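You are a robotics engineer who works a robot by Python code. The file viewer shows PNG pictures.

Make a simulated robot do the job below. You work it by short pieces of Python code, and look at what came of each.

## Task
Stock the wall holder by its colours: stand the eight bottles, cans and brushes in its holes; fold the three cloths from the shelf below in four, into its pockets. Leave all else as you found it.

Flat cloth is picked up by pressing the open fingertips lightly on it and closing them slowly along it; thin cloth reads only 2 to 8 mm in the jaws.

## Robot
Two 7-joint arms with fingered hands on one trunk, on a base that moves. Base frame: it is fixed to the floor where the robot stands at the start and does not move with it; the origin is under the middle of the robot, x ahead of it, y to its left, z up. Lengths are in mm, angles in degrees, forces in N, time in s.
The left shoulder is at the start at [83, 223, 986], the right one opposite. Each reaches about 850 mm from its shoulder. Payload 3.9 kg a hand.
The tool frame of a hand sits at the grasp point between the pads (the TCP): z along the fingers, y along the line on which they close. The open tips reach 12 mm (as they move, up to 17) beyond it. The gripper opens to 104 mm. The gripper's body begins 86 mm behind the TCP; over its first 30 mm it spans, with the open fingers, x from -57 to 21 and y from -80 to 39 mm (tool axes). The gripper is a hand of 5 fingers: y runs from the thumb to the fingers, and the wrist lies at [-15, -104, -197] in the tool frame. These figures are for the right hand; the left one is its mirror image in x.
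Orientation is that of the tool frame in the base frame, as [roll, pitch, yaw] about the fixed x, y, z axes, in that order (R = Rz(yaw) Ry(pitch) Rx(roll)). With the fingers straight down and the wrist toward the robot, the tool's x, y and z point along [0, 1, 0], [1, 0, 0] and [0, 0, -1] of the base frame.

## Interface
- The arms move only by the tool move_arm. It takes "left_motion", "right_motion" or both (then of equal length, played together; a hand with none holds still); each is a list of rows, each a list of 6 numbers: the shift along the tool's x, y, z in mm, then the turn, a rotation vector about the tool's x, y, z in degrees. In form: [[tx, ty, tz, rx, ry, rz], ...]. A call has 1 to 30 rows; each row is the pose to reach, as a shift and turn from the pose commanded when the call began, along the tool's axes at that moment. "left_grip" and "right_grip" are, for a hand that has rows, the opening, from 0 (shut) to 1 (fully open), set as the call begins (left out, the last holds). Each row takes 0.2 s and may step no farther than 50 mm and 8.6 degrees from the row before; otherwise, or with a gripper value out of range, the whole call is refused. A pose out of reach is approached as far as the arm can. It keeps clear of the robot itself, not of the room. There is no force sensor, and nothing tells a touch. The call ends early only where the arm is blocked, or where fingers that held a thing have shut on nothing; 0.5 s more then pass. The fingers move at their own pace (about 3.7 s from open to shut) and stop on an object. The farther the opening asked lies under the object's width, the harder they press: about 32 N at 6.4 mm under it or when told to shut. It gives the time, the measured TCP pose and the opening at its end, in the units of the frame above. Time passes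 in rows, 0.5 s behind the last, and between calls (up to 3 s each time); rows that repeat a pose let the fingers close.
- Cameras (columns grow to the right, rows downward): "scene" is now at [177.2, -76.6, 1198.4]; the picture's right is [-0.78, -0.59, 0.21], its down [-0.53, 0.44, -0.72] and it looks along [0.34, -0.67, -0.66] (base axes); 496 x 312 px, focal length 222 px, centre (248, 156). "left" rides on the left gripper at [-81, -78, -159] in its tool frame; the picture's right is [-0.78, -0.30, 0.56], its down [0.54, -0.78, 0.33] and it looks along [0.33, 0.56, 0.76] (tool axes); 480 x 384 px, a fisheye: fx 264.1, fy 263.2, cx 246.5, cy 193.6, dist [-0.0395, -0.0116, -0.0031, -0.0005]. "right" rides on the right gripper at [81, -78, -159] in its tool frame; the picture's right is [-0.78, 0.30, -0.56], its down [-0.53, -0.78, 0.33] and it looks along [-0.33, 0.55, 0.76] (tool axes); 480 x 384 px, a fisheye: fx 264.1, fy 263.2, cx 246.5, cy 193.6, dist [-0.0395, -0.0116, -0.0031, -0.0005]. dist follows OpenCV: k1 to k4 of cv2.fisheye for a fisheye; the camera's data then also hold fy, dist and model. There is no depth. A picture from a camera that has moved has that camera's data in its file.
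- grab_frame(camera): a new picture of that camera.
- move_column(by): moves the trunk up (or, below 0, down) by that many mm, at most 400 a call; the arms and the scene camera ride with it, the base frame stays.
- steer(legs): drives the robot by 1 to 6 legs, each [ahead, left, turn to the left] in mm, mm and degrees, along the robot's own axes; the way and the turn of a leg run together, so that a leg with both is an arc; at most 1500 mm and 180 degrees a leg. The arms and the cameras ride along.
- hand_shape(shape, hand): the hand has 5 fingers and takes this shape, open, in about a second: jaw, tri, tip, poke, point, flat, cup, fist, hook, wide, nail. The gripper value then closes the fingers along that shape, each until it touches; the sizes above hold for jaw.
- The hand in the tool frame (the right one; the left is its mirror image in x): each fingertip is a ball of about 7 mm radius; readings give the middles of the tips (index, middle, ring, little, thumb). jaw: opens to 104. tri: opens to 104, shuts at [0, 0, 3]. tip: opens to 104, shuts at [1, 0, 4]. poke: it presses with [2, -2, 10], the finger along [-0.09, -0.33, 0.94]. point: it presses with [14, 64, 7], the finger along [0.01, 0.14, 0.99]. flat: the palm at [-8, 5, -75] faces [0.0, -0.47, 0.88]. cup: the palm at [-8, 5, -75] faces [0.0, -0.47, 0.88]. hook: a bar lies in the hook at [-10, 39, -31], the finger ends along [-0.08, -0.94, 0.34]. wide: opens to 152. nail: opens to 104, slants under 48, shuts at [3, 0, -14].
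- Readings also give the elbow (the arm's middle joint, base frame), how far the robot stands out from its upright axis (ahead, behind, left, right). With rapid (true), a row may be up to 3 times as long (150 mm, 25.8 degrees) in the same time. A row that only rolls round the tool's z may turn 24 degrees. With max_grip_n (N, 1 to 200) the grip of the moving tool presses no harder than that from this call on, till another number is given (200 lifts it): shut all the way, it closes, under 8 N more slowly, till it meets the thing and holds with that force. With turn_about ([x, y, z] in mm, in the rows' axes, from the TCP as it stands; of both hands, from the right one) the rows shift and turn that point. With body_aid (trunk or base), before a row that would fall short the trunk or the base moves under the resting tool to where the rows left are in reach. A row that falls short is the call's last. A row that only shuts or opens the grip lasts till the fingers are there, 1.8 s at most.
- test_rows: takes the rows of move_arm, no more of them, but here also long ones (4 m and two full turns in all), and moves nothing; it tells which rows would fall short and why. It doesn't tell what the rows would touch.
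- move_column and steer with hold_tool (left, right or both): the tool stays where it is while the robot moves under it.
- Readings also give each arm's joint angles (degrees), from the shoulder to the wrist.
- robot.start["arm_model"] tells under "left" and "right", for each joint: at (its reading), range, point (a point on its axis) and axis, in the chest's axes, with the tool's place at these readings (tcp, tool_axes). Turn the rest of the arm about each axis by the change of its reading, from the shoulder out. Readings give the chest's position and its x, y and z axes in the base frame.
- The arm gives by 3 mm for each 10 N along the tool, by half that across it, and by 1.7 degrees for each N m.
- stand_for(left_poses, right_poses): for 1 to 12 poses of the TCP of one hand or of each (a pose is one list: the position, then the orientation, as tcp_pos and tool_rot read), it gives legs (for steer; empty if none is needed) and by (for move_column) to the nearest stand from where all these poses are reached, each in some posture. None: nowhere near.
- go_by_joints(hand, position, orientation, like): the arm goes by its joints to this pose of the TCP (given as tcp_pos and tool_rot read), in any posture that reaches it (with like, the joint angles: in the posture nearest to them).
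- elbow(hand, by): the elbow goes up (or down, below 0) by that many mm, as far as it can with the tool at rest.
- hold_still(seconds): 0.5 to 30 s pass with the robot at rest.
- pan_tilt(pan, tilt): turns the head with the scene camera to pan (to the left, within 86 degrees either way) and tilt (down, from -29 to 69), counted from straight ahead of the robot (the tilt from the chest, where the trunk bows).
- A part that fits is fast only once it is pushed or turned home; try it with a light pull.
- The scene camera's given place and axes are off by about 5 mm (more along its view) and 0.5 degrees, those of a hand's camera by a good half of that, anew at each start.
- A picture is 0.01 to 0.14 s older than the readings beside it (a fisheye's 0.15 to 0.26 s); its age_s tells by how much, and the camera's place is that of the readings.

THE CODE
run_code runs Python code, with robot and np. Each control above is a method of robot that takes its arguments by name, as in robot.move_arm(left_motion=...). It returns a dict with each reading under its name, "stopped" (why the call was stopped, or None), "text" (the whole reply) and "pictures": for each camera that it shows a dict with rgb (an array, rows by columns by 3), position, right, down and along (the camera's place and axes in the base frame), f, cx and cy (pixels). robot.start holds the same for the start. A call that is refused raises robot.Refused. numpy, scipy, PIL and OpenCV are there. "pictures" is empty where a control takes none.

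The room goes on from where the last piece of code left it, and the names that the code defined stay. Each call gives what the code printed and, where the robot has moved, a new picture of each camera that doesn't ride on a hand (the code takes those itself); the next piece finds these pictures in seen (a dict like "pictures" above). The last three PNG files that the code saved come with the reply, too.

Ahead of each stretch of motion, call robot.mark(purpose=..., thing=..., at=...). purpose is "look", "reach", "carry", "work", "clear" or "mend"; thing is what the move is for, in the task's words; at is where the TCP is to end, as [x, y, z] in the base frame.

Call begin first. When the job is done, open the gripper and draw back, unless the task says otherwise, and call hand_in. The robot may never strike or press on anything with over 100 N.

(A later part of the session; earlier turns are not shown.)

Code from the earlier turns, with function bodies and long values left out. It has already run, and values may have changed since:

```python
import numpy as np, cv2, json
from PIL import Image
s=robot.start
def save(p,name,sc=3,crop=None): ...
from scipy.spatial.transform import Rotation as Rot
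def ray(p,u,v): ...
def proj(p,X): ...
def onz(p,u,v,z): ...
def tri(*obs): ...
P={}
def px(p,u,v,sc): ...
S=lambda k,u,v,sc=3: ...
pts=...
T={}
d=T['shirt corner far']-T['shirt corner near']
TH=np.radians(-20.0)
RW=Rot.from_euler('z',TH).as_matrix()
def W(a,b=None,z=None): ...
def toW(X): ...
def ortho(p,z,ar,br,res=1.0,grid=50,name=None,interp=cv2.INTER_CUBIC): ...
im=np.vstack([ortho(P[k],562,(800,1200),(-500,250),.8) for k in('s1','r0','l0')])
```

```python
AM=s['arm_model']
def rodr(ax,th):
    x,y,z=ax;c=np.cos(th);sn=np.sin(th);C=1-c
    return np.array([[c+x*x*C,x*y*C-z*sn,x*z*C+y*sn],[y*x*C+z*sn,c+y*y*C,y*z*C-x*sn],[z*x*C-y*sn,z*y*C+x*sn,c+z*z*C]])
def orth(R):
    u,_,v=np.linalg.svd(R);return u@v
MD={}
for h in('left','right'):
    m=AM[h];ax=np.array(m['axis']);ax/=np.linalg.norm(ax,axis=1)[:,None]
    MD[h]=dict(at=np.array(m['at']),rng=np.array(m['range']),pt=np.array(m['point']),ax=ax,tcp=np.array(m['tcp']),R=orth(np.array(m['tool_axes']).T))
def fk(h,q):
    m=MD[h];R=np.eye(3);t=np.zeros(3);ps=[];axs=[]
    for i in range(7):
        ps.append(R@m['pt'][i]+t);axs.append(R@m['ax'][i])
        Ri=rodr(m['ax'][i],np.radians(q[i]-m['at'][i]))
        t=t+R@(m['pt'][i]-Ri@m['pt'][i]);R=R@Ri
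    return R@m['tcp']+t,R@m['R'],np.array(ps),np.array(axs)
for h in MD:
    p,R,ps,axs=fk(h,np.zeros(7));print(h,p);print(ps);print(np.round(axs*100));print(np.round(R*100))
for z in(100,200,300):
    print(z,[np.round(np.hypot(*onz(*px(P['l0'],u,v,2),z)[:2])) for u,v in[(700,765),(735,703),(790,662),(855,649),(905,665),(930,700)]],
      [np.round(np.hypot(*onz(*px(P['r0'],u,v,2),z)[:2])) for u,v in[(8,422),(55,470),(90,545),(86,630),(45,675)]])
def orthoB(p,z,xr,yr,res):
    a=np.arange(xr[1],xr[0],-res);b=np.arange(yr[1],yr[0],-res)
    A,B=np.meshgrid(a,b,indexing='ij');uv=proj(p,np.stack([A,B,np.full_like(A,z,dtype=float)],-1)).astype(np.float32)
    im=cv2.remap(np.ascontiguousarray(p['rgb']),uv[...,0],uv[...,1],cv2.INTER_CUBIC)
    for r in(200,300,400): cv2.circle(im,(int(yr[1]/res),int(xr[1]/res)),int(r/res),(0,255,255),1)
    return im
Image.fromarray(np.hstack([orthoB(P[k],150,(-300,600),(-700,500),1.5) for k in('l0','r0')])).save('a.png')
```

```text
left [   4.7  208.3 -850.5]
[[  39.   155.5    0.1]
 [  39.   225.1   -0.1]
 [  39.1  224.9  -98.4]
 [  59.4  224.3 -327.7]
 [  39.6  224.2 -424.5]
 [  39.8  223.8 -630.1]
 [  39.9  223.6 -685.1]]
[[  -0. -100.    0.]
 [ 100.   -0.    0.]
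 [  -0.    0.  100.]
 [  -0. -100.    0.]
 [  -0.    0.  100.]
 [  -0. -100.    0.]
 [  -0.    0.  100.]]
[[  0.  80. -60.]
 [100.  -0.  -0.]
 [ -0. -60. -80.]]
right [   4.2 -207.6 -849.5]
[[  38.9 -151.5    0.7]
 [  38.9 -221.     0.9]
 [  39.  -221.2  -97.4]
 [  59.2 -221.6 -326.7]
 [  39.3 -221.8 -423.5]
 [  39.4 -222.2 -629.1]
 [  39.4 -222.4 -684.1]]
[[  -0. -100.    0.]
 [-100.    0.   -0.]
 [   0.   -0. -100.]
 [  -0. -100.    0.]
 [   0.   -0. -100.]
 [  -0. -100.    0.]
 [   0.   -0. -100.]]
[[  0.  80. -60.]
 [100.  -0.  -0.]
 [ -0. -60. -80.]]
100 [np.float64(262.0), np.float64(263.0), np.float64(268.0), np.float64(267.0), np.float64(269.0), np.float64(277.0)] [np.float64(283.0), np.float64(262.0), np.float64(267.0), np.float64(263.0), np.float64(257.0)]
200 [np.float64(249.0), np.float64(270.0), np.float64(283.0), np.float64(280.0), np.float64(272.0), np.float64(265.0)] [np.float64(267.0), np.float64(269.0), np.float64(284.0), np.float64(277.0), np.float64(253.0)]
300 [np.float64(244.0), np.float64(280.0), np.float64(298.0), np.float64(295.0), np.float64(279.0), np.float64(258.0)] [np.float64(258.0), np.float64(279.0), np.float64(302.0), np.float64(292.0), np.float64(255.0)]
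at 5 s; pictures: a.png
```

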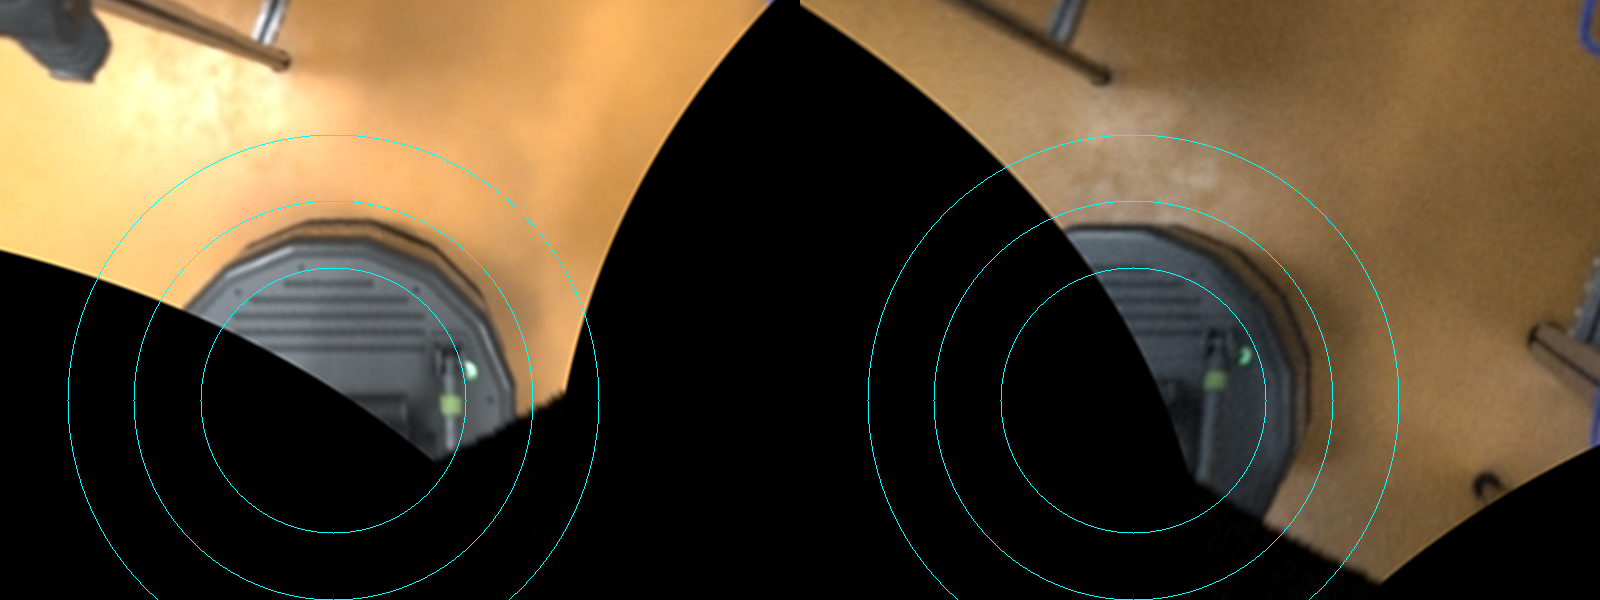

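```python
RNG=MD['left']['rng']
R0=np.array([[0,.8,-.6],[1,0,0],[0,-.6,-.8]]);R0=orth(fk('right',np.zeros(7))[1])
SH={'left':np.array([39,225.1,0.]),'right':np.array([39,-221.,.9])}
WR={}
for h in MD:
    p,R,ps,_=fk(h,np.zeros(7));WR[h]=R.T@(ps[5]-p)
print(WR)
E0=np.array([20.2,0,-327.6]);F0=np.array([-19.8,0,-302.4])
def Ry(t): c,s_=np.cos(t),np.sin(t);return np.array([[c,0,s_],[0,1,0],[-s_,0,c]])
def Rz(t): c,s_=np.cos(t),np.sin(t);return np.array([[c,-s_,0],[s_,c,0],[0,0,1]])
def Rx(t): c,s_=np.cos(t),np.sin(t);return np.array([[1,0,0],[0,c,-s_],[0,s_,c]])
_q4=np.radians(np.linspace(8,144,300));_d=np.array([np.linalg.norm(E0+Ry(-q)@F0) for q in _q4])
def wrap(a): return (a+180)%360-180
SW=np.radians(np.arange(-180,180,6.))
def ik_all(h,p,R,chest):
    # p,R and chest=(pos,Rc) in one frame; returns q (n,7), elbow (n,3), margin
    c,Rc=chest;sg=1 if h=='left' else -1
    pc=Rc.T@(p-c);Rt=Rc.T@R
    w=pc+Rt@WR[h]-SH[h];d=np.linalg.norm(w)
    if d>_d[0] or d<_d[-1]: return None
    q4=np.interp(d,_d[::-1],_q4[::-1])
    wl=E0+Ry(-q4)@F0;n=w/d;nl=wl/np.linalg.norm(wl)
    ul=E0-(E0@nl)*nl;ul/=np.linalg.norm(ul);Fl=np.stack([nl,ul,np.cross(nl,ul)],1)
    u=np.array([0,0,-1.])+n[2]*n
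    if np.linalg.norm(u)<1e-3:u=np.array([-1.,0,0])
    u/=np.linalg.norm(u);v=np.cross(n,u)
    U=np.cos(SW)[:,None]*u+sg*np.sin(SW)[:,None]*v
    Fw=np.stack([np.tile(n,(len(SW),1)),U,np.cross(n,U)],2);Ru=Fw@Fl.T
    a2=np.arcsin(np.clip(-Ru[:,1,2],-1,1));a1=np.arctan2(Ru[:,0,2],Ru[:,2,2]);a3=np.arctan2(Ru[:,1,0],Ru[:,1,1])
    Rw=np.transpose(Ru@Ry(-q4),(0,2,1))@Rt@R0.T
    b6=np.arccos(np.clip(Rw[:,2,2],-1,1));b5=np.arctan2(Rw[:,1,2],Rw[:,0,2]);b7=np.arctan2(Rw[:,2,1],-Rw[:,2,0])
    Q=[];D=np.degrees
    for A in((a1,a2,a3),(a1+np.pi,np.pi-a2,a3+np.pi)):
        for B in((b5,b6,b7),(b5+np.pi,-b6,b7+np.pi)):
            Q.append(np.stack([wrap(-D(A[0])-50)+50,wrap(sg*D(A[1])-60)+60,wrap(sg*D(A[2])),np.full(len(SW),D(q4)),wrap(sg*D(B[0])),-D(B[1]),wrap(sg*D(B[2]))],1))
    Q=np.vstack(Q);el=np.tile((Ru@E0+SH[h])@Rc.T+c,(4,1))
    mg=np.minimum(Q-RNG[:,0],RNG[:,1]-Q).min(1)
    ok=mg>0
    if not ok.any(): return None
    return Q[ok],el[ok],mg[ok]
def ik_best(h,p,R,chest,elmin=None,like=None):
    r=ik_all(h,p,R,chest)
    if r is None: return None
    Q,el,mg=r
    c,Rc=chest;ec=(el-c)@Rc;sg=1 if h=='left' else -1
    ok=(sg*ec[:,1]>190)|(ec[:,0]>200)
    if elmin is not None: ok&=el[:,2]>elmin
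    if not ok.any(): return None
    Q,el,mg=Q[ok],el[ok],mg[ok]
    i=np.argmax(mg) if like is None else np.argmin(np.abs(Q-like).sum(1)+5*np.maximum(0,12-mg))
    return Q[i],el[i],mg[i]
def chestW(a,b,psi,z,bow=15,x=46):
    Rr=Rz(np.radians(psi));return np.array([a,b,0])+Rr@[x,0,z],Rr@Ry(np.radians(bow))
ch=(np.array(s['chest position']),orth(np.array(s['chest axes']).T))
for h in MD: print(ik_best(h,np.array(s[h+'_tcp_pos']),Rot.from_euler('xyz',s[h+'_tool_rot'],degrees=True).as_matrix(),ch,like=MD[h]['at']),MD[h]['at'])
Z=np.array([0,0,1.])
def Rgr(h,u,n,phi):
    # u: towards the cap, n: approach square to u, phi: wrist leaning towards the cap
    f=np.radians(phi);u=np.array(u,float);n=np.array(n,float)
    z=np.cos(f)*n-np.sin(f)*u;x=(np.cos(f)*u+np.sin(f)*n)*(1 if h=='right' else -1)
    return np.stack([x,np.cross(z,x),z],1)
OB={'blue':((640,-615),(-1,0)),'white':((640,-715),(-1,0)),'green':((625,-865),(-1,0)),'black':((420,-720),(-1,0)),'yellow':((415,-840),(-1,0)),'red':((340,-570),(-1,0)),'purple':((312,-720),(0,-1)),'orange':((312,-970),(0,1))}
HB=dict(blue=145,orange=68,yellow=-8,purple=-85,red=-162,white=-239,green=-316,black=-393)
def ev(ch,phi=25):
    for h in MD:
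        o=''
        for k,(p,u) in OB.items():
            r=ik_best(h,np.array([*p,825.]),Rgr(h,[*u,0],-Z,phi),ch,elmin=900)
            o+=f"{k[:3]}:{'--' if r is None else int(r[2]):>3} "
        o+=' | '
        for k,b in HB.items():
            best=-1
            for yaw in(-30,-15,0,15,30):
                n=Rz(np.radians(yaw))@[1,0,0]
                r=[ik_best(h,np.array([1130,b,z]),Rgr(h,Z,n,phi),ch,elmin=900) for z in(950,1030)]
                if all(x is not None for x in r): best=max(best,min(x[2] for x in r))
            o+=f"{k[:3]}:{int(best):>3} "
        print('  ',h[0],o)
for st in[(450,-150,0,1150),(450,-150,-30,1150),(500,-180,-30,1150),(500,-180,-45,1150),(500,-180,-45,1250),(450,-180,-60,1150),(400,-180,-90,1150),(300,-180,-70,1150),(300,-200,-50,1150),(100,-250,-40,1150)]:
    print(st);ev(chestW(*st))
```

```text
{'left': array([  15. , -104.4, -197.3]), 'right': array([ -15.1, -104.4, -197.3])}
(array([136. ,  10.5, -79.6,  89.9,  84.1, -99.3,  78.6]), array([ 360.8,  263.2, 1157. ]), np.float64(15.671295653579435)) [137.3  11.1 -81.1  90.4  85.5 -98.   78.7]
(array([ 68.8, 131.4, -28.7, 112. , 125.9, -71.3,  -1. ]), array([ -74.7, -475.5, 1123.6]), np.float64(15.634601870556253)) [ 69.5 130.6 -28.1 112.2 125.  -72.3   0.2]
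(450, -150, 0, 1150)
   l blu: -- whi: -- gre: -- bla: -- yel: -- red: -- pur: -- ora: --  | blu: 33 ora: 31 yel: 33 pur: 29 red: 24 whi: 19 gre:  8 bla: -1 
   r blu: 29 whi: 30 gre: 18 bla: 26 yel:  7 red: 29 pur: 40 ora: --  | blu: -1 ora: -1 yel: 13 pur: 22 red: 27 whi: 30 gre: 32 bla: 32 
(450, -150, -30, 1150)
   l blu: -- whi: -- gre: -- bla: -- yel: -- red: -- pur: -- ora: --  | blu: 19 ora: 16 yel: 13 pur: 12 red: 14 whi: 15 gre: 18 bla: 21 
   r blu: 33 whi: 44 gre: 20 bla: 39 yel: 25 red: 23 pur: 34 ora: 45  | blu: -1 ora: -1 yel: -1 pur: -1 red:  0 whi: 12 gre: 22 bla: 30 
(500, -180, -30, 1150)
   l blu: -- whi: -- gre: -- bla: -- yel: -- red: -- pur: -- ora: --  | blu: 14 ora: 13 yel:  8 pur:  6 red:  7 whi: 11 gre: 13 bla: 15 
   r blu: 23 whi: 45 gre: 26 bla: 32 yel: 29 red: 23 pur: 35 ora: 41  | blu: -1 ora: -1 yel: -1 pur: -1 red:  1 whi: 13 gre: 23 bla: 32 
(500, -180, -45, 1150)
   l blu:  6 whi: -- gre: -- bla: -- yel: -- red: -- pur: -- ora: --  | blu: 15 ora: 15 yel: 11 pur:  8 red:  5 whi:  5 gre:  7 bla:  9 
   r blu: 32 whi: 45 gre: 23 bla: 42 yel: 20 red: 20 pur: 29 ora: 56  | blu: -1 ora: -1 yel: -1 pur: -1 red: -1 whi: -1 gre:  5 bla: 14 
(500, -180, -45, 1250)
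   l blu:  7 whi: -- gre: -- bla: -- yel: -- red: -- pur: -- ora: --  | blu: 21 ora: 20 yel: 18 pur: 18 red: 18 whi: 18 gre: 21 bla: 23 
   r blu: 42 whi: 49 gre: -- bla: 44 yel: 27 red: 31 pur: 22 ora: 47  | blu: -1 ora: -1 yel: -1 pur: -1 red: -1 whi: -1 gre:  4 bla: 12 
(450, -180, -60, 1150)
   l blu: 25 whi: 20 gre: -- bla: -- yel: -- red: -- pur: -- ora: --  | blu: 28 ora: 21 yel: 22 pur: 18 red: 13 whi: 10 gre: 12 bla: 14 
   r blu: 49 whi: 42 gre: -- bla: 34 yel: 20 red: 21 pur: 13 ora: 60  | blu: -1 ora: -1 yel: -1 pur: -1 red: -1 whi: -1 gre: -1 bla: -1 
(400, -180, -90, 1150)
   l blu: 10 whi: 29 gre: 43 bla: 25 yel: 22 red:  8 pur: -- ora: --  | blu: 44 ora: 41 yel: 36 pur: 34 red: 36 whi: 42 gre: 39 bla: 38 
   r blu: -- whi: -- gre: -- bla: 24 yel: -- red: 41 pur: 11 ora: --  | blu: -1 ora: -1 yel: -1 pur: -1 red: -1 whi: -1 gre: -1 bla: -1 
(300, -180, -70, 1150)
   l blu: 25 whi: 42 gre: 27 bla: 21 yel:  5 red:  9 pur: -- ora: --  | blu: 55 ora: 55 yel: 49 pur: 44 red: 40 whi: 36 gre: 35 bla: 34 
   r blu: 13 whi: -- gre: -- bla: 37 yel: -- red: 33 pur: 13 ora: 48  | blu: -1 ora: -1 yel: -1 pur: -1 red: -1 whi: -1 gre: -1 bla: -1 
(300, -200, -50, 1150)
   l blu: 38 whi: 27 gre: -- bla: -- yel: -- red:  0 pur: -- ora: --  | blu: 54 ora: 44 yel: 38 pur: 34 red: 34 whi: 33 gre: 33 bla: 36 
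   r blu: 49 whi: 44 gre: -- bla: 45 yel: 31 red: 15 pur: 14 ora: 64  | blu: -1 ora: -1 yel: -1 pur: -1 red: -1 whi: -1 gre: -1 bla: -1 
(100, -250, -40, 1150)
   l blu: 50 whi: 31 gre: -- bla: 18 yel: -- red: 23 pur: -- ora: --  | blu: -1 ora: -1 yel:  9 pur: 24 red: 25 whi: 14 gre: -1 bla: -1 
   r blu: 23 whi: -- gre: -- bla: 52 yel: 38 red: 22 pur: 16 ora: 56  | blu: -1 ora: -1 yel: -1 pur: -1 red: -1 whi: -1 gre: -1 bla: -1
at 5 s; pictures: none, as the robot has not moved
```

```python
def score(ch,phi=25,h='right'):
    pk=[];pl=[]
    for k,(p,u) in OB.items():
        r=ik_best(h,np.array([*p,825.]),Rgr(h,[*u,0],-Z,phi),ch,elmin=900);pk.append(-1 if r is None else int(r[2]))
    for k,b in HB.items():
        best=(-1,0)
        for yaw in(0,15,30,45):
            n=Rz(np.radians(yaw))@[1,0,0]
            r=[ik_best(h,np.array([1130,b,z]),Rgr(h,Z,n,phi),ch,elmin=900) for z in(950,1030)]
            if all(x is not None for x in r): best=max(best,(int(min(x[2] for x in r)),yaw))
        pl.append(best)
    return pk,pl
res=[]
for a in(450,500,540):
  for b in(-200,-150,-100):
    for psi in(-10,0,10,20,30):
      for z in(1080,1150):
        pk,pl=score(chestW(a,b,psi,z))
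        res.append((sum(min(x,15) for x in pk)+sum(min(x[0],15) for x in pl),(a,b,psi,z),pk,pl))
res.sort(key=lambda x:-x[0])
for r in res[:14]: print(r)
```

```text
(212, (450, -150, 0, 1080), [25, 23, 16, 23, 8, 25, 41, 21], [(-1, 0), (10, 45), (23, 45), (32, 45), (35, 45), (35, 45), (33, 45), (35, 45)])
(211, (450, -200, 10, 1080), [17, 20, 23, 7, 10, 24, 40, 21], [(-1, 0), (15, 45), (26, 45), (26, 45), (28, 45), (28, 45), (25, 45), (25, 45)])
(210, (500, -200, 0, 1150), [18, 31, 30, 26, 14, 33, 38, 23], [(-1, 0), (2, 45), (15, 45), (26, 45), (30, 45), (27, 45), (24, 30), (22, 45)])
(208, (450, -200, 0, 1080), [14, 24, 28, 28, 19, 28, 33, 21], [(-1, 0), (0, 45), (15, 45), (26, 45), (33, 45), (36, 45), (34, 45), (33, 45)])
(207, (450, -200, 0, 1150), [19, 32, 32, 33, 17, 32, 37, 26], [(-1, 0), (-1, 0), (14, 45), (26, 45), (34, 45), (38, 45), (34, 45), (33, 45)])
(206, (450, -200, 20, 1150), [27, 28, 15, 16, -1, 29, 28, -1], [(13, 45), (24, 45), (27, 45), (29, 45), (26, 45), (20, 45), (18, 45), (19, 45)])
(206, (500, -200, 0, 1080), [14, 24, 26, 19, 14, 12, 37, 19], [(-1, 0), (2, 45), (16, 45), (24, 45), (25, 45), (27, 45), (23, 45), (22, 45)])
(203, (450, -150, -10, 1080), [24, 32, 20, 24, 15, 29, 39, 25], [(-1, 0), (-1, 0), (10, 45), (22, 45), (33, 45), (41, 45), (43, 45), (44, 45)])
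(203, (450, -150, -10, 1150), [28, 38, 22, 32, 19, 33, 36, 31], [(-1, 0), (-1, 0), (10, 45), (22, 45), (32, 45), (41, 45), (43, 45), (44, 45)])
(202, (450, -200, 10, 1150), [22, 29, 22, 3, 9, 32, 34, 13], [(-1, 0), (13, 45), (25, 45), (31, 45), (34, 45), (28, 45), (25, 45), (26, 45)])
(201, (500, -150, -10, 1080), [22, 25, 19, 27, 10, 30, 42, 22], [(-1, 0), (-1, 0), (13, 45), (24, 45), (32, 45), (33, 45), (31, 45), (32, 45)])
(198, (500, -200, 10, 1150), [23, 33, 20, 17, 5, 31, 30, -1], [(-1, 0), (15, 45), (22, 45), (25, 45), (25, 45), (18, 45), (15, 45), (15, 45)])
(198, (540, -200, -10, 1150), [16, 30, 33, 36, 17, 37, 35, 24], [(-1, 0), (-1, 0), (5, 45), (18, 45), (28, 45), (28, 45), (24, 30), (22, 45)])
(196, (500, -200, -10, 1150), [16, 29, 34, 34, 24, 32, 35, 28], [(-1, 0), (-1, 0), (3, 45), (17, 45), (28, 45), (36, 45), (32, 45), (31, 45)])
at 5 s; pictures: none, as the robot has not moved
```

```python
for k,o in {'reg disp':[S('s0',768,478),S('s1',1241,630),S('s3',467,655),S('r0',468,543,2)],
 'reg nipple':[S('s0',822,527),S('s1',1308,718),S('s3',539,687)],
 'near leg foot':[S('s0',845,868),S('r0',255,685,2)]}.items():
    X,e=tri(*o);print(k,toW(X),e)
for uv in[(650,637),(615,580)]: print('hose on floor',toW(onz(*S('s0',*uv),0)))
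for uv in[(1020,733),(990,660)]: print('hose on floor',toW(onz(*S('s1',*uv),0)))
for uv in[(368,515),(410,466)]: print('hose on floor',toW(onz(*px(P['r0'],*uv,2),0)))
ST={}
def upd(r):
    for k,v in r.items():
        if k not in('pictures','text'): ST[k]=v
    if r.get('stopped'): print('STOPPED',r['stopped'])
    return r
upd(s)
def cam(c,key=None):
    p=robot.grab_frame(camera=c)['pictures'][c]
    p=dict(p);p['st']=dict(ST);p['cam']=c
    if key:P[key]=p
    return p
robot.mark(purpose='reach',thing='bottles on the table (trunk to working height)')
r=upd(robot.move_column(by=130));print(r['text'])
cam('scene','s4');cam('right','r4');cam('left','l4')
save(P['s4'],'a.png',3);save(P['r4'],'b.png',2);save(P['l4'],'c.png',2)
```

```text
reg disp [ 667.6 -511.7  586.7] [5.4, 7.9, 7.0, 10.4]
reg nipple [ 605.6 -582.4  529.2] [2.3, 5.1, 6.0]
near leg foot [ 290.1 -587.6  -28.8] [5.7, 5.7]
hose on floor [ 825.2 -481.     0. ]
hose on floor [ 986.3 -476.3    0. ]
hose on floor [ 807.3 -492.9    0. ]
hose on floor [ 955.5 -461.5    0. ]
hose on floor [ 795.8 -488.5    0. ]
hose on floor [ 971.9 -475.5    0. ]
time_s: 7.4
left_tcp_pos: [500.9, -40.8, 1173.4]
left_tool_rot: [-179.9, 0.0, 90.0]
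left_grip_width: 103.7
left_shape: jaw
left_fingertips: [[-6.1, 57.7, 2.9], [10.6, 60.0, 3.6], [28.6, 59.8, -0.1], [42.7, 57.3, -19.4], [-0.1, -59.2, 1.9]]
left_joint angles: [107.2, 4.5, -61.0, 82.3, 60.7, -110.8, 66.1]
left_elbow: [349.0, 232.0, 1213.0]
right_tcp_pos: [313.0, -480.8, 1160.5]
right_tool_rot: [-179.8, -0.1, 90.1]
right_grip_width: 103.7
right_shape: jaw
right_fingertips: [[5.6, 58.1, 2.9], [-11.2, 58.8, 4.5], [-28.1, 59.2, 0.1], [-42.8, 57.1, -19.2], [-0.1, -58.5, 2.1]]
right_joint angles: [60.2, 111.7, -21.8, 109.8, 108.9, -81.9, 10.7]
right_elbow: [-52.0, -530.0, 1210.0]
trunk travel left (down, up): [-250.0, 141.0]
robot x, y, heading: [-1.3, 0.3, -0.0]
stands out: [580.0, 400.0, 300.0, 600.0]
chest position: [-7.3, -2.9, 1132.9]
chest axes: [[0.9971, 0.0003, -0.0757], [-0.0001, 1.0, 0.0025], [0.0757, -0.0025, 0.9971]]
head pan, tilt: [-80.0, 22.1]
at 7 s; pictures: scene, a.png, b.png, c.png
```

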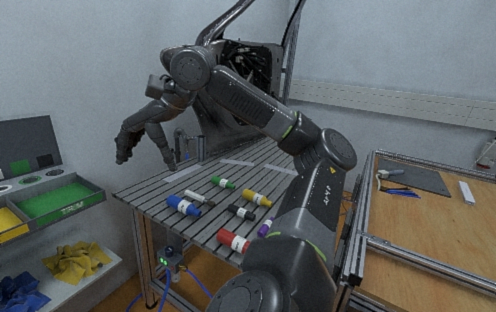

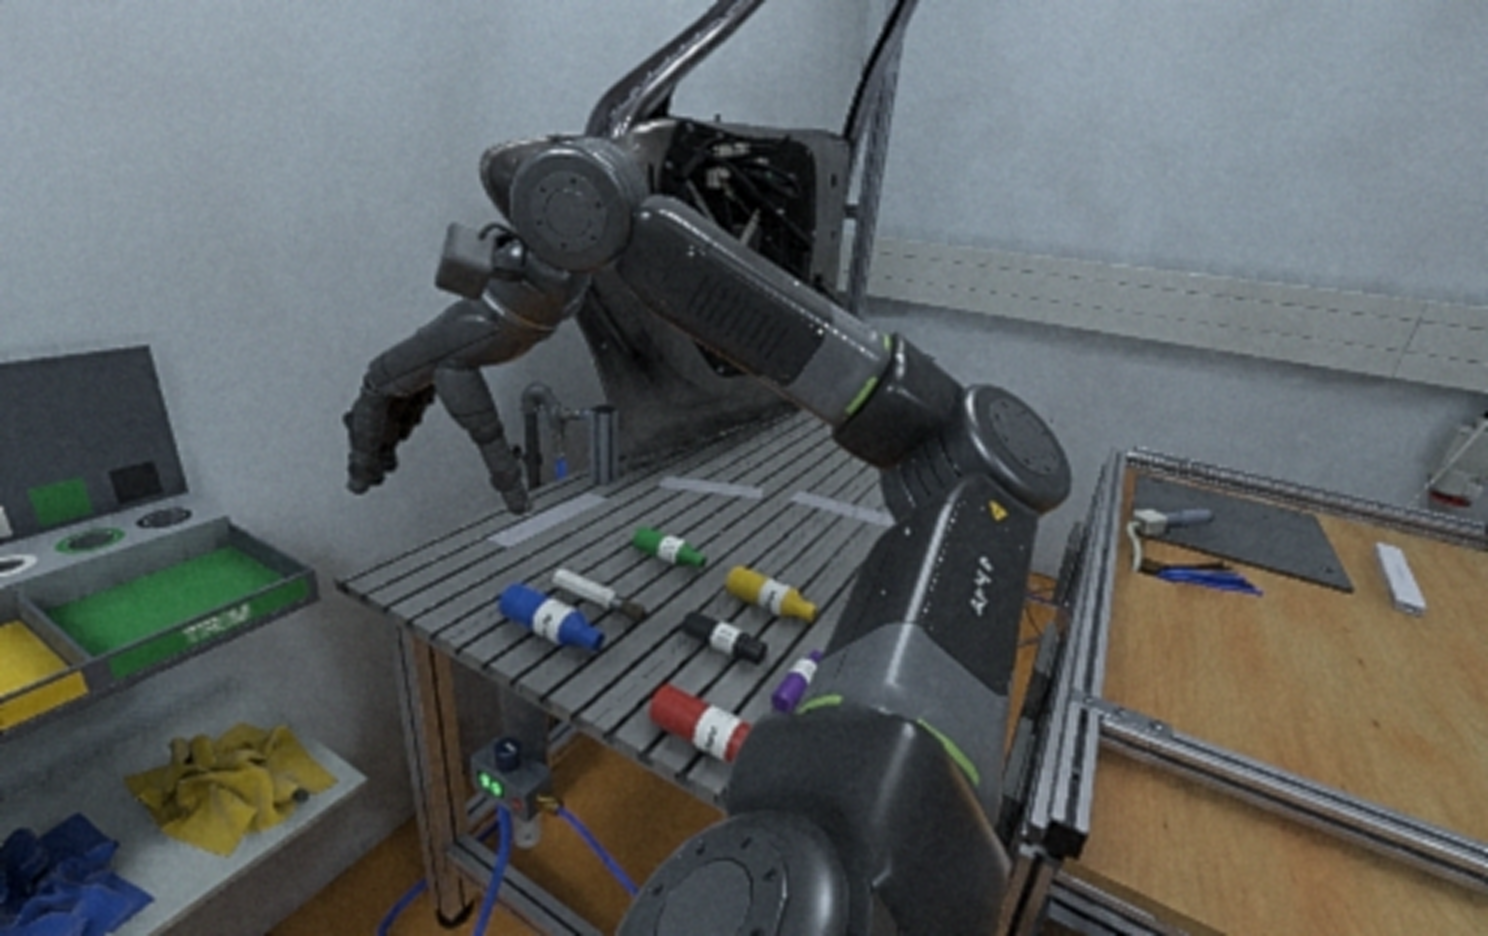

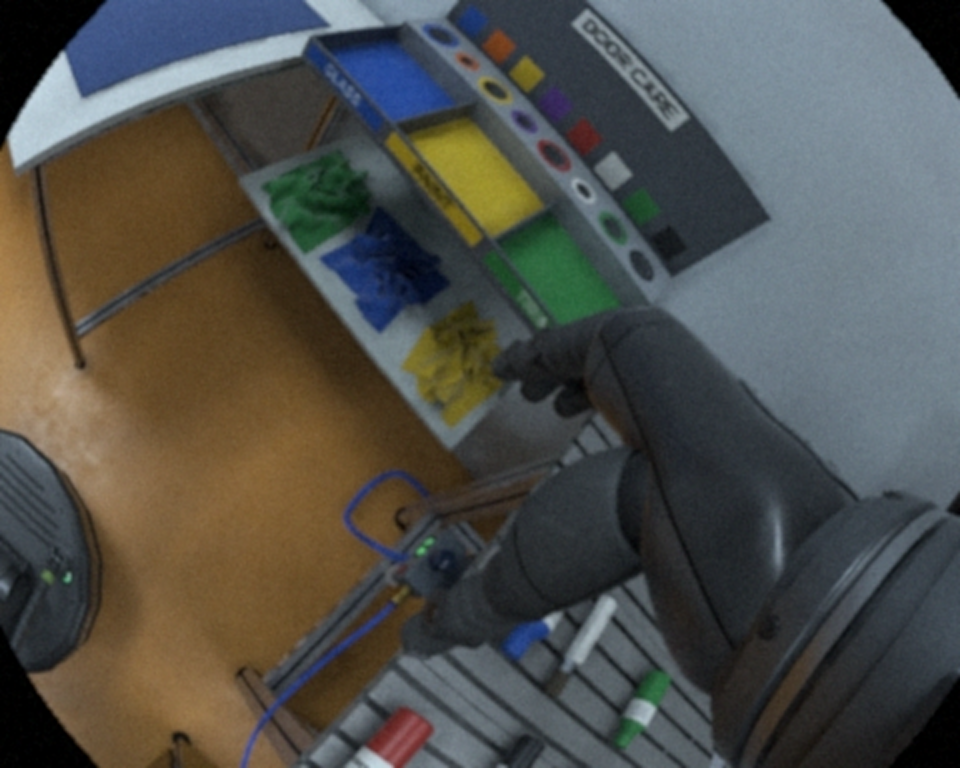

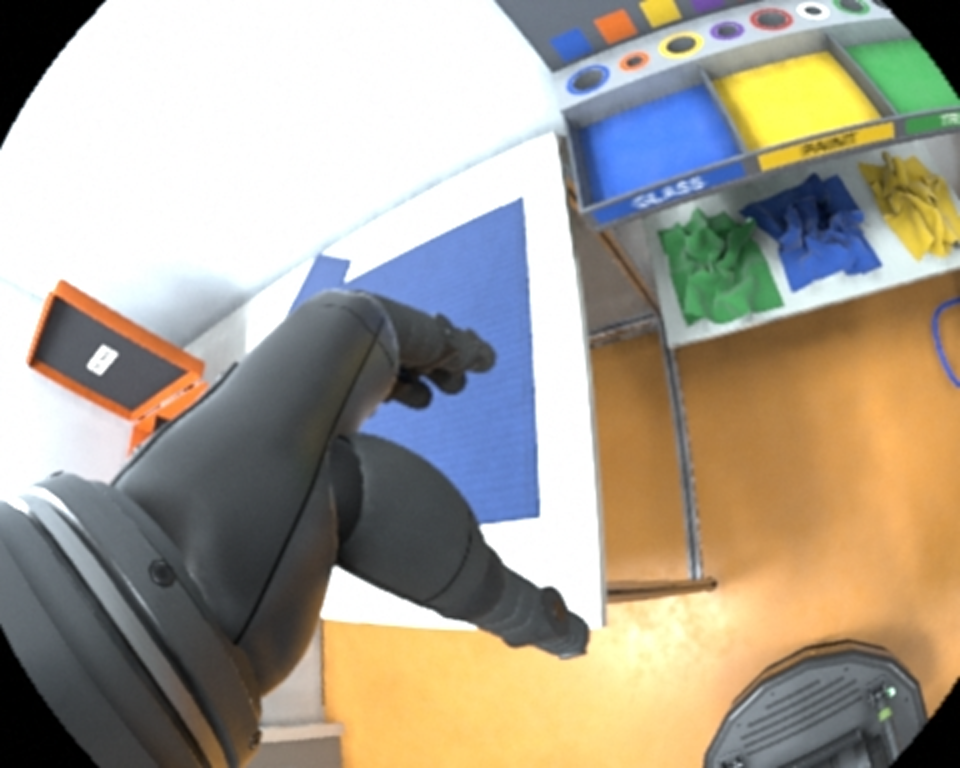

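```python
res=[]
for a in(480,520,560):
  for b in(-170,-140):
    for psi in(-10,-5,0,5,25):
        pk,pl=score(chestW(a,b,psi,1133,4.3,-7))
        print((a,b,psi),pk,[x[0] for x in pl],[x[1] for x in pl])
```

```text
(480, -170, -10) [26, 38, 26, 31, 23, 27, 38, 30] [-1, -1, 6, 19, 29, 38, 47, 49] [0, 0, 45, 45, 45, 45, 45, 45]
(480, -170, -5) [25, 32, 26, 33, 20, 30, 40, 25] [-1, -1, 12, 25, 33, 43, 43, 44] [0, 0, 45, 45, 45, 45, 45, 45]
(480, -170, 0) [24, 32, 25, 31, 16, 33, 41, 26] [-1, 3, 18, 28, 37, 41, 38, 39] [0, 45, 45, 45, 45, 45, 45, 45]
(480, -170, 5) [25, 32, 23, 24, 13, 29, 43, 27] [-1, 11, 23, 32, 38, 36, 34, 35] [0, 45, 45, 45, 45, 45, 45, 45]
(480, -170, 25) [31, 20, 6, 13, -1, 25, 35, -1] [20, 27, 28, 27, 24, 19, 18, 21] [45, 45, 45, 45, 45, 45, 45, 45]
(480, -140, -10) [32, 41, 14, 31, 15, 33, 39, 30] [-1, -1, 11, 23, 33, 41, 48, 50] [0, 0, 45, 45, 45, 45, 45, 45]
(480, -140, -5) [28, 35, 14, 34, 10, 35, 42, 26] [-1, 3, 17, 28, 38, 44, 43, 45] [0, 45, 45, 45, 45, 45, 45, 45]
(480, -140, 0) [31, 33, 14, 29, 7, 32, 44, 9] [-1, 10, 22, 32, 41, 39, 38, 41] [0, 45, 45, 45, 45, 45, 45, 45]
(480, -140, 5) [31, 30, 7, 20, 2, 25, 45, -1] [-1, 16, 26, 36, 39, 35, 34, 36] [0, 45, 45, 45, 45, 45, 45, 45]
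(480, -140, 25) [28, 14, -1, 11, -1, 24, 32, -1] [24, 28, 28, 27, 22, 19, 19, 23] [45, 45, 45, 45, 45, 30, 45, 45]
(520, -170, -10) [24, 34, 25, 32, 20, 33, 40, 27] [-1, -1, 9, 21, 32, 41, 38, 39] [0, 0, 45, 45, 45, 45, 45, 45]
(520, -170, -5) [23, 31, 25, 33, 15, 34, 42, 27] [-1, 0, 15, 26, 36, 36, 33, 34] [0, 45, 45, 45, 45, 45, 45, 45]
(520, -170, 0) [24, 34, 24, 25, 11, 30, 41, 19] [-1, 6, 20, 30, 35, 32, 29, 30] [0, 45, 45, 45, 45, 45, 45, 45]
(520, -170, 5) [24, 30, 21, 17, 7, 29, 35, -1] [-1, 13, 24, 30, 33, 27, 25, 26] [0, 45, 45, 45, 45, 45, 45, 45]
(520, -170, 25) [27, 14, 1, 14, -1, 20, 41, -1] [21, 23, 22, 21, 16, 13, 11, 14] [45, 45, 45, 45, 45, 30, 15, 0]
(520, -140, -10) [29, 36, 14, 33, 8, 35, 40, 13] [-1, 0, 14, 26, 35, 39, 38, 40] [0, 45, 45, 45, 45, 45, 45, 45]
(520, -140, -5) [30, 31, 14, 31, 4, 31, 45, -1] [-1, 6, 19, 29, 38, 35, 33, 36] [0, 45, 45, 45, 45, 45, 45, 45]
(520, -140, 0) [30, 30, 13, 22, -1, 26, 44, -1] [-1, 12, 24, 33, 35, 30, 29, 31] [0, 45, 45, 45, 45, 45, 45, 45]
(520, -140, 5) [30, 30, 7, 11, -1, 25, 38, -1] [3, 18, 28, 31, 30, 26, 25, 27] [45, 45, 45, 45, 45, 45, 45, 45]
(520, -140, 25) [24, 7, -1, 11, -1, 19, 38, -1] [24, 24, 20, 20, 14, 11, 11, 15] [45, 45, 45, 45, 45, 30, 15, 45]
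(560, -170, -10) [23, 30, 24, 34, 13, 33, 43, 20] [-1, -1, 11, 23, 33, 31, 29, 30] [0, 0, 45, 45, 45, 45, 45, 45]
(560, -170, -5) [23, 34, 23, 27, 9, 29, 40, -1] [-1, 2, 16, 27, 31, 27, 24, 25] [0, 45, 45, 45, 45, 45, 45, 45]
(560, -170, 0) [24, 31, 22, 19, 5, 29, 39, -1] [-1, 8, 20, 26, 29, 23, 20, 21] [0, 45, 45, 45, 45, 45, 45, 45]
(560, -170, 5) [25, 29, 18, 14, 0, 28, 32, -1] [-1, 13, 22, 25, 25, 19, 16, 17] [0, 45, 45, 45, 45, 45, 45, 45]
(560, -170, 25) [20, 2, -1, 11, -1, 13, 35, -1] [20, 22, 19, 15, 10, 6, 5, 7] [45, 45, 45, 45, 30, 15, 15, 0]
(560, -140, -10) [29, 32, 13, 31, 1, 34, 42, -1] [-1, 3, 16, 27, 35, 30, 29, 31] [0, 45, 45, 45, 45, 45, 45, 45]
(560, -140, -5) [29, 31, 13, 24, -1, 29, 43, -1] [-1, 8, 21, 29, 31, 26, 24, 27] [0, 45, 45, 45, 45, 45, 45, 45]
(560, -140, 0) [30, 29, 9, 14, -1, 25, 40, -1] [-1, 13, 25, 27, 26, 21, 20, 23] [0, 45, 45, 45, 45, 45, 45, 45]
(560, -140, 5) [31, 32, 5, 10, -1, 24, 36, -1] [5, 18, 23, 26, 22, 17, 16, 19] [45, 45, 45, 45, 45, 45, 45, 45]
(560, -140, 25) [17, 8, -1, 8, -1, 12, 32, -1] [22, 19, 19, 14, 10, 4, 7, 8] [45, 45, 45, 45, 30, 15, 0, 45]
at 7 s; pictures: none, as the robot has not moved
```

```python
def baseW():
    x,y,h=ST['robot x, y, heading'];p=toW([x,y,0]);return np.array([p[0],p[1],h+20])
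def leg_to(a,b,psi,frm=None):
    c=baseW() if frm is None else np.array(frm,float)
    d=Rz(np.radians(-c[2]))@[a-c[0],b-c[1],0];t=np.radians(wrap(psi-c[2]))
    if abs(t)>1e-4:
        V=np.array([[np.sin(t),-(1-np.cos(t))],[1-np.cos(t),np.sin(t)]])/t;d=np.linalg.solve(V,d[:2])
    return [round(float(d[0]),1),round(float(d[1]),1),round(float(np.degrees(t)),2)]
lg=leg_to(490,-165,0);print(lg)
robot.mark(purpose='reach',thing='stand between the bottles and the wall holder')
r=upd(robot.steer(legs=[lg]));print(r['text']);print(baseW())
cam('scene','s5');cam('right','r5');cam('left','l5')
save(P['s5'],'a.png',3);save(P['r5'],'b.png',2);save(P['l5'],'c.png',2)
```

```text
[457.6, -248.9, -20.0]
time_s: 10.8
left_tcp_pos: [861.2, -532.3, 1173.9]
left_tool_rot: [-179.9, -0.1, 70.3]
left_grip_width: 103.7
left_shape: jaw
left_fingertips: [[-6.1, 57.7, 2.9], [10.6, 60.0, 3.6], [28.6, 59.8, -0.1], [42.7, 57.3, -19.4], [-0.1, -59.2, 1.9]]
left_joint angles: [107.3, 4.5, -61.1, 82.2, 60.7, -110.8, 66.1]
left_elbow: [811.0, -225.0, 1214.0]
right_tcp_pos: [535.1, -882.6, 1160.8]
right_tool_rot: [-179.8, 0.0, 70.2]
right_grip_width: 103.7
right_shape: jaw
right_fingertips: [[5.6, 58.1, 2.9], [-11.2, 58.8, 4.5], [-28.1, 59.2, 0.1], [-42.8, 57.1, -19.2], [-0.1, -58.5, 2.1]]
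right_joint angles: [60.2, 111.7, -21.9, 109.7, 108.9, -81.9, 10.6]
right_elbow: [175.0, -805.0, 1210.0]
trunk travel left (down, up): [-248.0, 143.0]
robot x, y, heading: [400.8, -325.5, -19.9]
stands out: [580.0, 400.0, 300.0, 600.0]
chest position: [396.0, -324.2, 1133.0]
chest axes: [[0.9382, -0.3378, -0.0755], [0.3389, 0.9408, 0.0026], [0.0702, -0.028, 0.9971]]
head pan, tilt: [-80.0, 22.1]
[ 488.  -168.8    0.1]
at 11 s; pictures: scene, a.png, b.png, c.png
```

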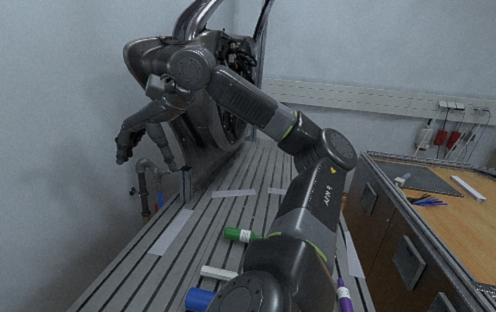

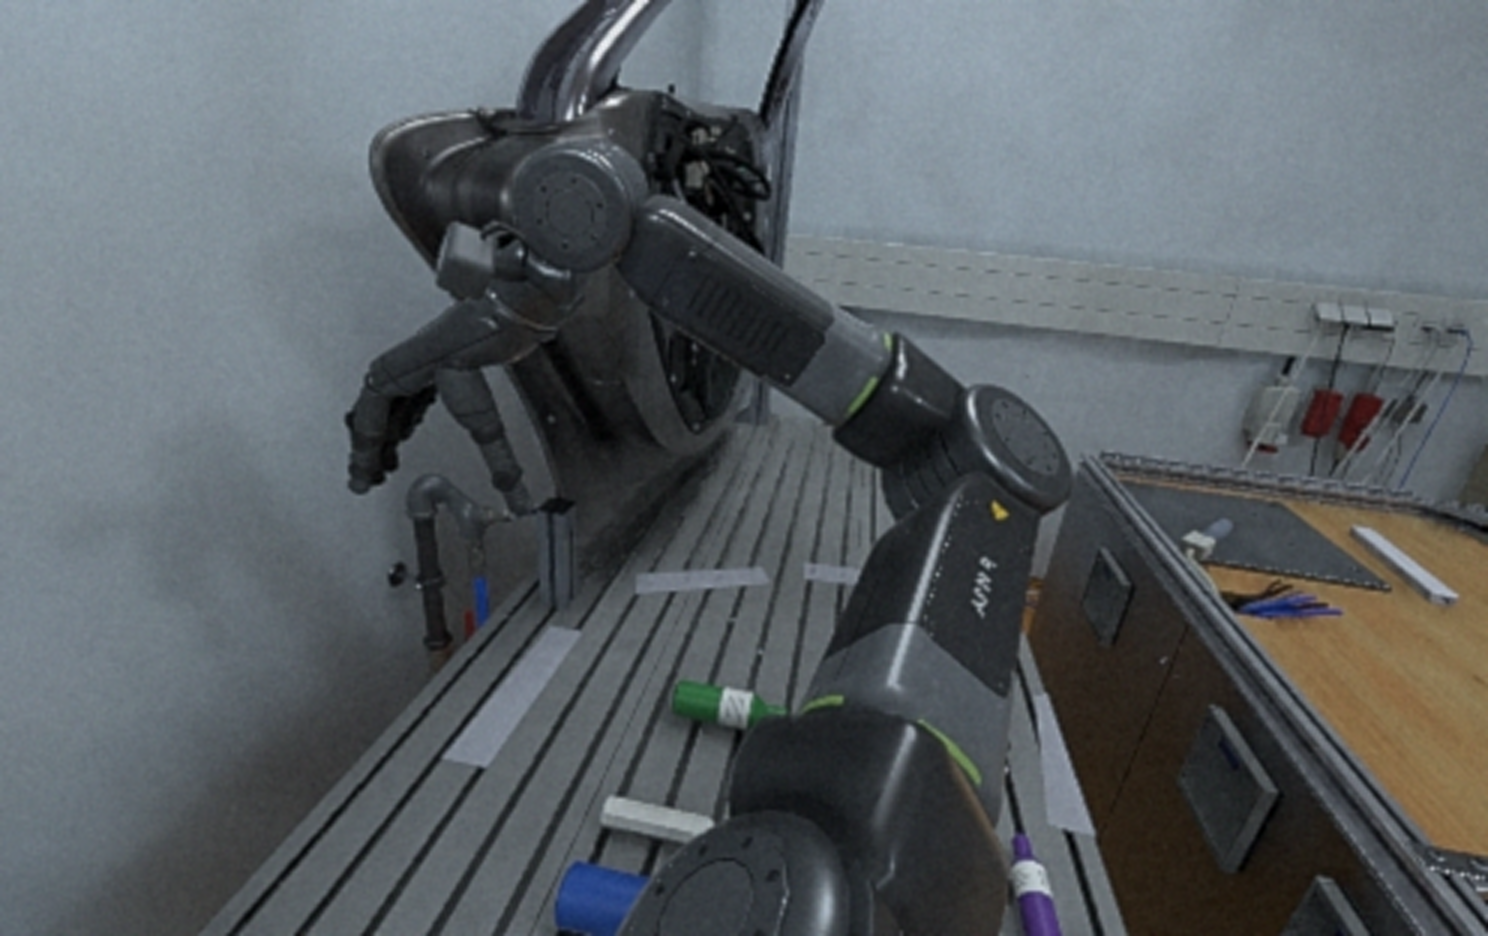

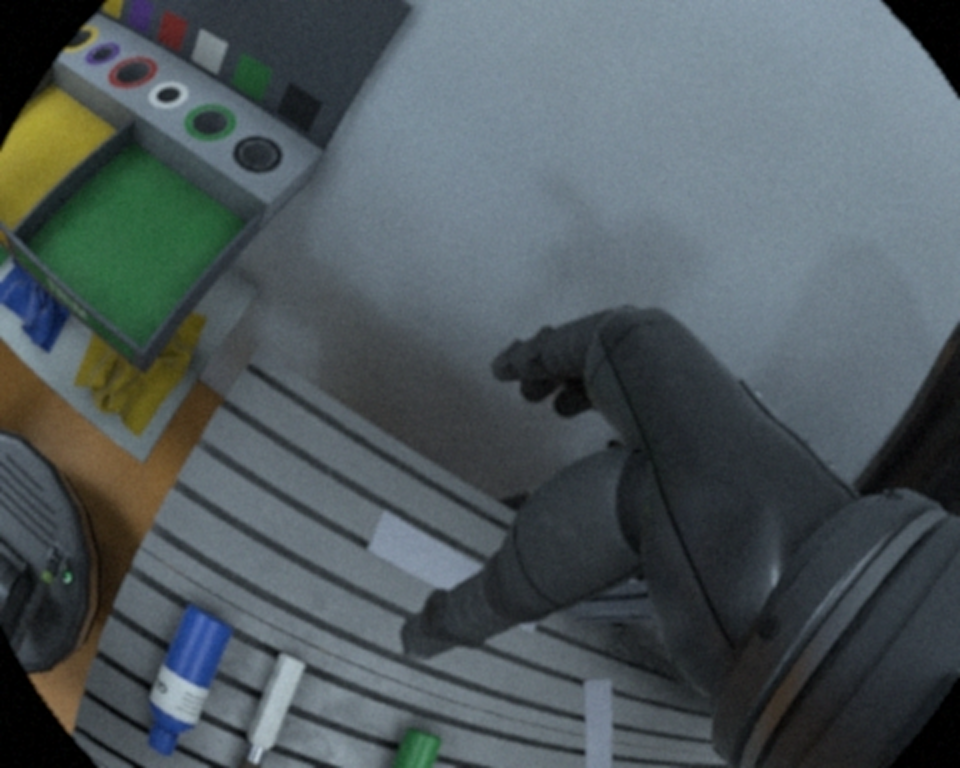

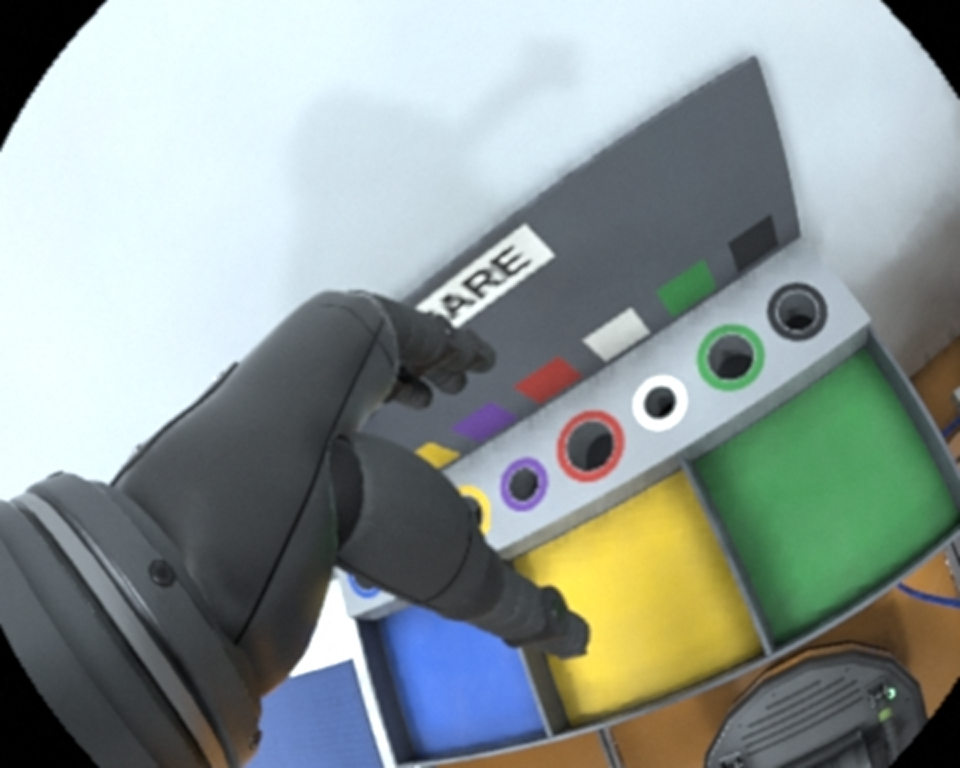

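```python
from scipy.spatial.transform import Slerp
from scipy.interpolate import CubicSpline, PchipInterpolator
def pose(h):  # wall frame
    return toW(ST[h+'_tcp_pos']),RW.T@Rot.from_euler('xyz',ST[h+'_tool_rot'],degrees=True).as_matrix()
def chest(): return toW(ST['chest position']),RW.T@orth(np.array(ST['chest axes']).T)
def joints(h): return np.array(ST[h+'_joint angles'])
def fkW(h,q,ch=None):
    c,Rc=ch or chest();p,R,ps,_=fk(h,q);return c+Rc@p,Rc@R,ps@Rc.T+c
CT={}
for c in('left','right'):
    p=P[c[0]+'5'];tp,tR=pose(c)
    CT[c]=(tR.T@(toW(p['position'])-tp),orth(tR.T@RW.T@np.stack([p['right'],p['down'],p['along']],1)));print(CT[c][0],np.round(CT[c][1]*100))
def vcam(h,p,R):
    Rc=RW@R@CT[h][1];d={k:P[h[0]+'5'][k] for k in('f','fy','cx','cy','dist','model')}
    d.update(position=W(p+R@CT[h][0]),right=Rc[:,0],down=Rc[:,1],along=Rc[:,2]);return d
LM=np.zeros((384,480),np.uint8)
cv2.fillPoly(LM,[(np.array([(0,500),(110,480),(235,365),(320,292),(380,295),(480,335),(497,360),(430,405),(390,410),(360,435),(420,455),(490,545),(590,615),(585,655),(520,645),(335,565),(300,660),(260,700),(250,768),(0,768)])/2).astype(np.int32)],1)
LM=cv2.dilate(LM,np.ones((15,15),np.uint8))
def visL(p,R,X):
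    uv=proj(vcam('left',p,R),W(X));ok=(uv[:,0]>15)&(uv[:,0]<465)&(uv[:,1]>15)&(uv[:,1]<370)&(np.hypot(uv[:,0]-246,uv[:,1]-194)<235)
    ok[ok]&=LM[uv[ok,1].astype(int),uv[ok,0].astype(int)]==0
    return ok
HX=np.array([[1130,b,z] for b in HB.values() for z in(900,1000)])
rng=np.random.default_rng(0);ch=chest();out=[]
q0=joints('left')
for i in range(30000):
    q=np.array([rng.uniform(-20,90),rng.uniform(5,80),rng.uniform(-70,40),rng.uniform(40,130),rng.uniform(-40,120),rng.uniform(-90,30),rng.uniform(-40,130)])
    p,R,ps=fkW('left',q,ch)
    if not(p[0]<1030 and p[1]>130 and 980<p[2]<1150 and ps[:,2].min()>930): continue
    v=visL(p,R,HX)
    if v[2:].all():
        cp=p+R@CT['left'][0];out.append((np.linalg.norm(cp-[1130,-150,900])+0.5*np.abs(q-q0).sum()+0.5*abs(cp[0]-1000),q,p,cp,ps[3],R))
out.sort(key=lambda x:x[0])
for o in out[:10]: print(round(o[0]),o[1],o[2],o[3],o[4],np.round(o[5][:,2]*100))
```

```text
[ -80.5  -79.1 -159. ] [[-78.  53.  33.]
 [-29. -78.  56.]
 [ 56.  33.  76.]]
[  81.2  -77.9 -159. ] [[-78. -54. -33.]
 [ 30. -77.  56.]
 [-56.  33.  76.]]
700 [ 30.1  64.2  -9.6 106.9  88.2 -67.2 129.2] [1009.7  136.8 1004.9] [ 974.6  282.5 1129.6] [ 601.6  349.7 1008. ] [ 50. -85. -14.]
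716 [ 79.8  76.8 -53.9  91.5 117.4 -77.5 107.1] [ 985.5  171.2 1104.7] [ 994.1  313.5 1237.7] [ 611.3  371.4 1119.5] [ 24. -95. -20.]
725 [ 46.6  64.2 -21.3  68.9 117.9 -83.4  52.4] [ 997.   229.8 1008.6] [1002.   369.2 1144.8] [ 634.7  348.2 1033.1] [ -6. -99. -16.]
726 [ 82.   64.7 -52.3  67.6 110.5 -88.   -6.7] [ 998.1  236.8 1049. ] [ 940.3  271.1 1232. ] [ 673.8  345.9 1110. ] [-25. -44. -86.]
733 [ 34.8  43.6  12.3  70.3 102.2 -89.8  43. ] [1003.9  211.6  996.9] [ 975.8  368.  1109.9] [656.4 285.6 938.8] [  -5. -100.   -4.]
765 [ 57.4  64.3 -12.  106.1  90.7 -84.8  47.1] [ 956.2  137.5 1128.9] [ 874.9  168.1 1303.4] [ 648.7  349.9 1059. ] [  4. -62. -79.]
787 [ 16.9  71.3   4.2 101.4  96.9 -58.1  89.3] [1000.8  207.9 1033.6] [ 940.9  321.5 1180.3] [ 562.5  367.  1034.1] [ 38. -89. -24.]
789 [ 25.4  54.4  14.3 112.9  76.1 -71.4  95.4] [ 997.3  167.8 1095.5] [ 905.6  268.4 1235.1] [605.9 325.4 963.3] [ 45. -87. -22.]
793 [ 41.5  66.5  -2.4  94.8  95.4 -79.1 101.7] [1005.9  211.5 1107.5] [ 962.4  339.1 1248.4] [ 615.9  356.3 1037.9] [ 38. -90. -19.]
795 [ -0.9  70.2  21.5 123.   85.3 -58.9  74.4] [ 927.3  134.1 1023.9] [ 855.1  196.5 1193.9] [ 529.5  366.8 1025.3] [ 20. -81. -55.]
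at 11 s; pictures: none, as the robot has not moved
```

```python
for k in P:
    P[k]=dict(P[k]);P[k].setdefault('cam',{'s':'scene','l':'left','r':'right'}[k[0]])
im=np.vstack([ortho(P[k],900,(1070,1190),(-450,200),.45) for k in('l5','r5','l4','r4','s4')]);Image.fromarray(im).save('a.png')
save(P['l5'],'b.png',6,(220,110,450,290))
im=np.hstack([ortho(P[k],822,(250,800),(-1100,-500),.8,50) for k in('s4','r5')]);
im2=np.hstack([ortho(P[k],822,(250,800),(-1100,-500),.8,50) for k in('s0','r4')]);Image.fromarray(np.vstack([im,im2])).save('c.png')
```

```text
at 11 s; pictures: a.png, b.png, c.png
```

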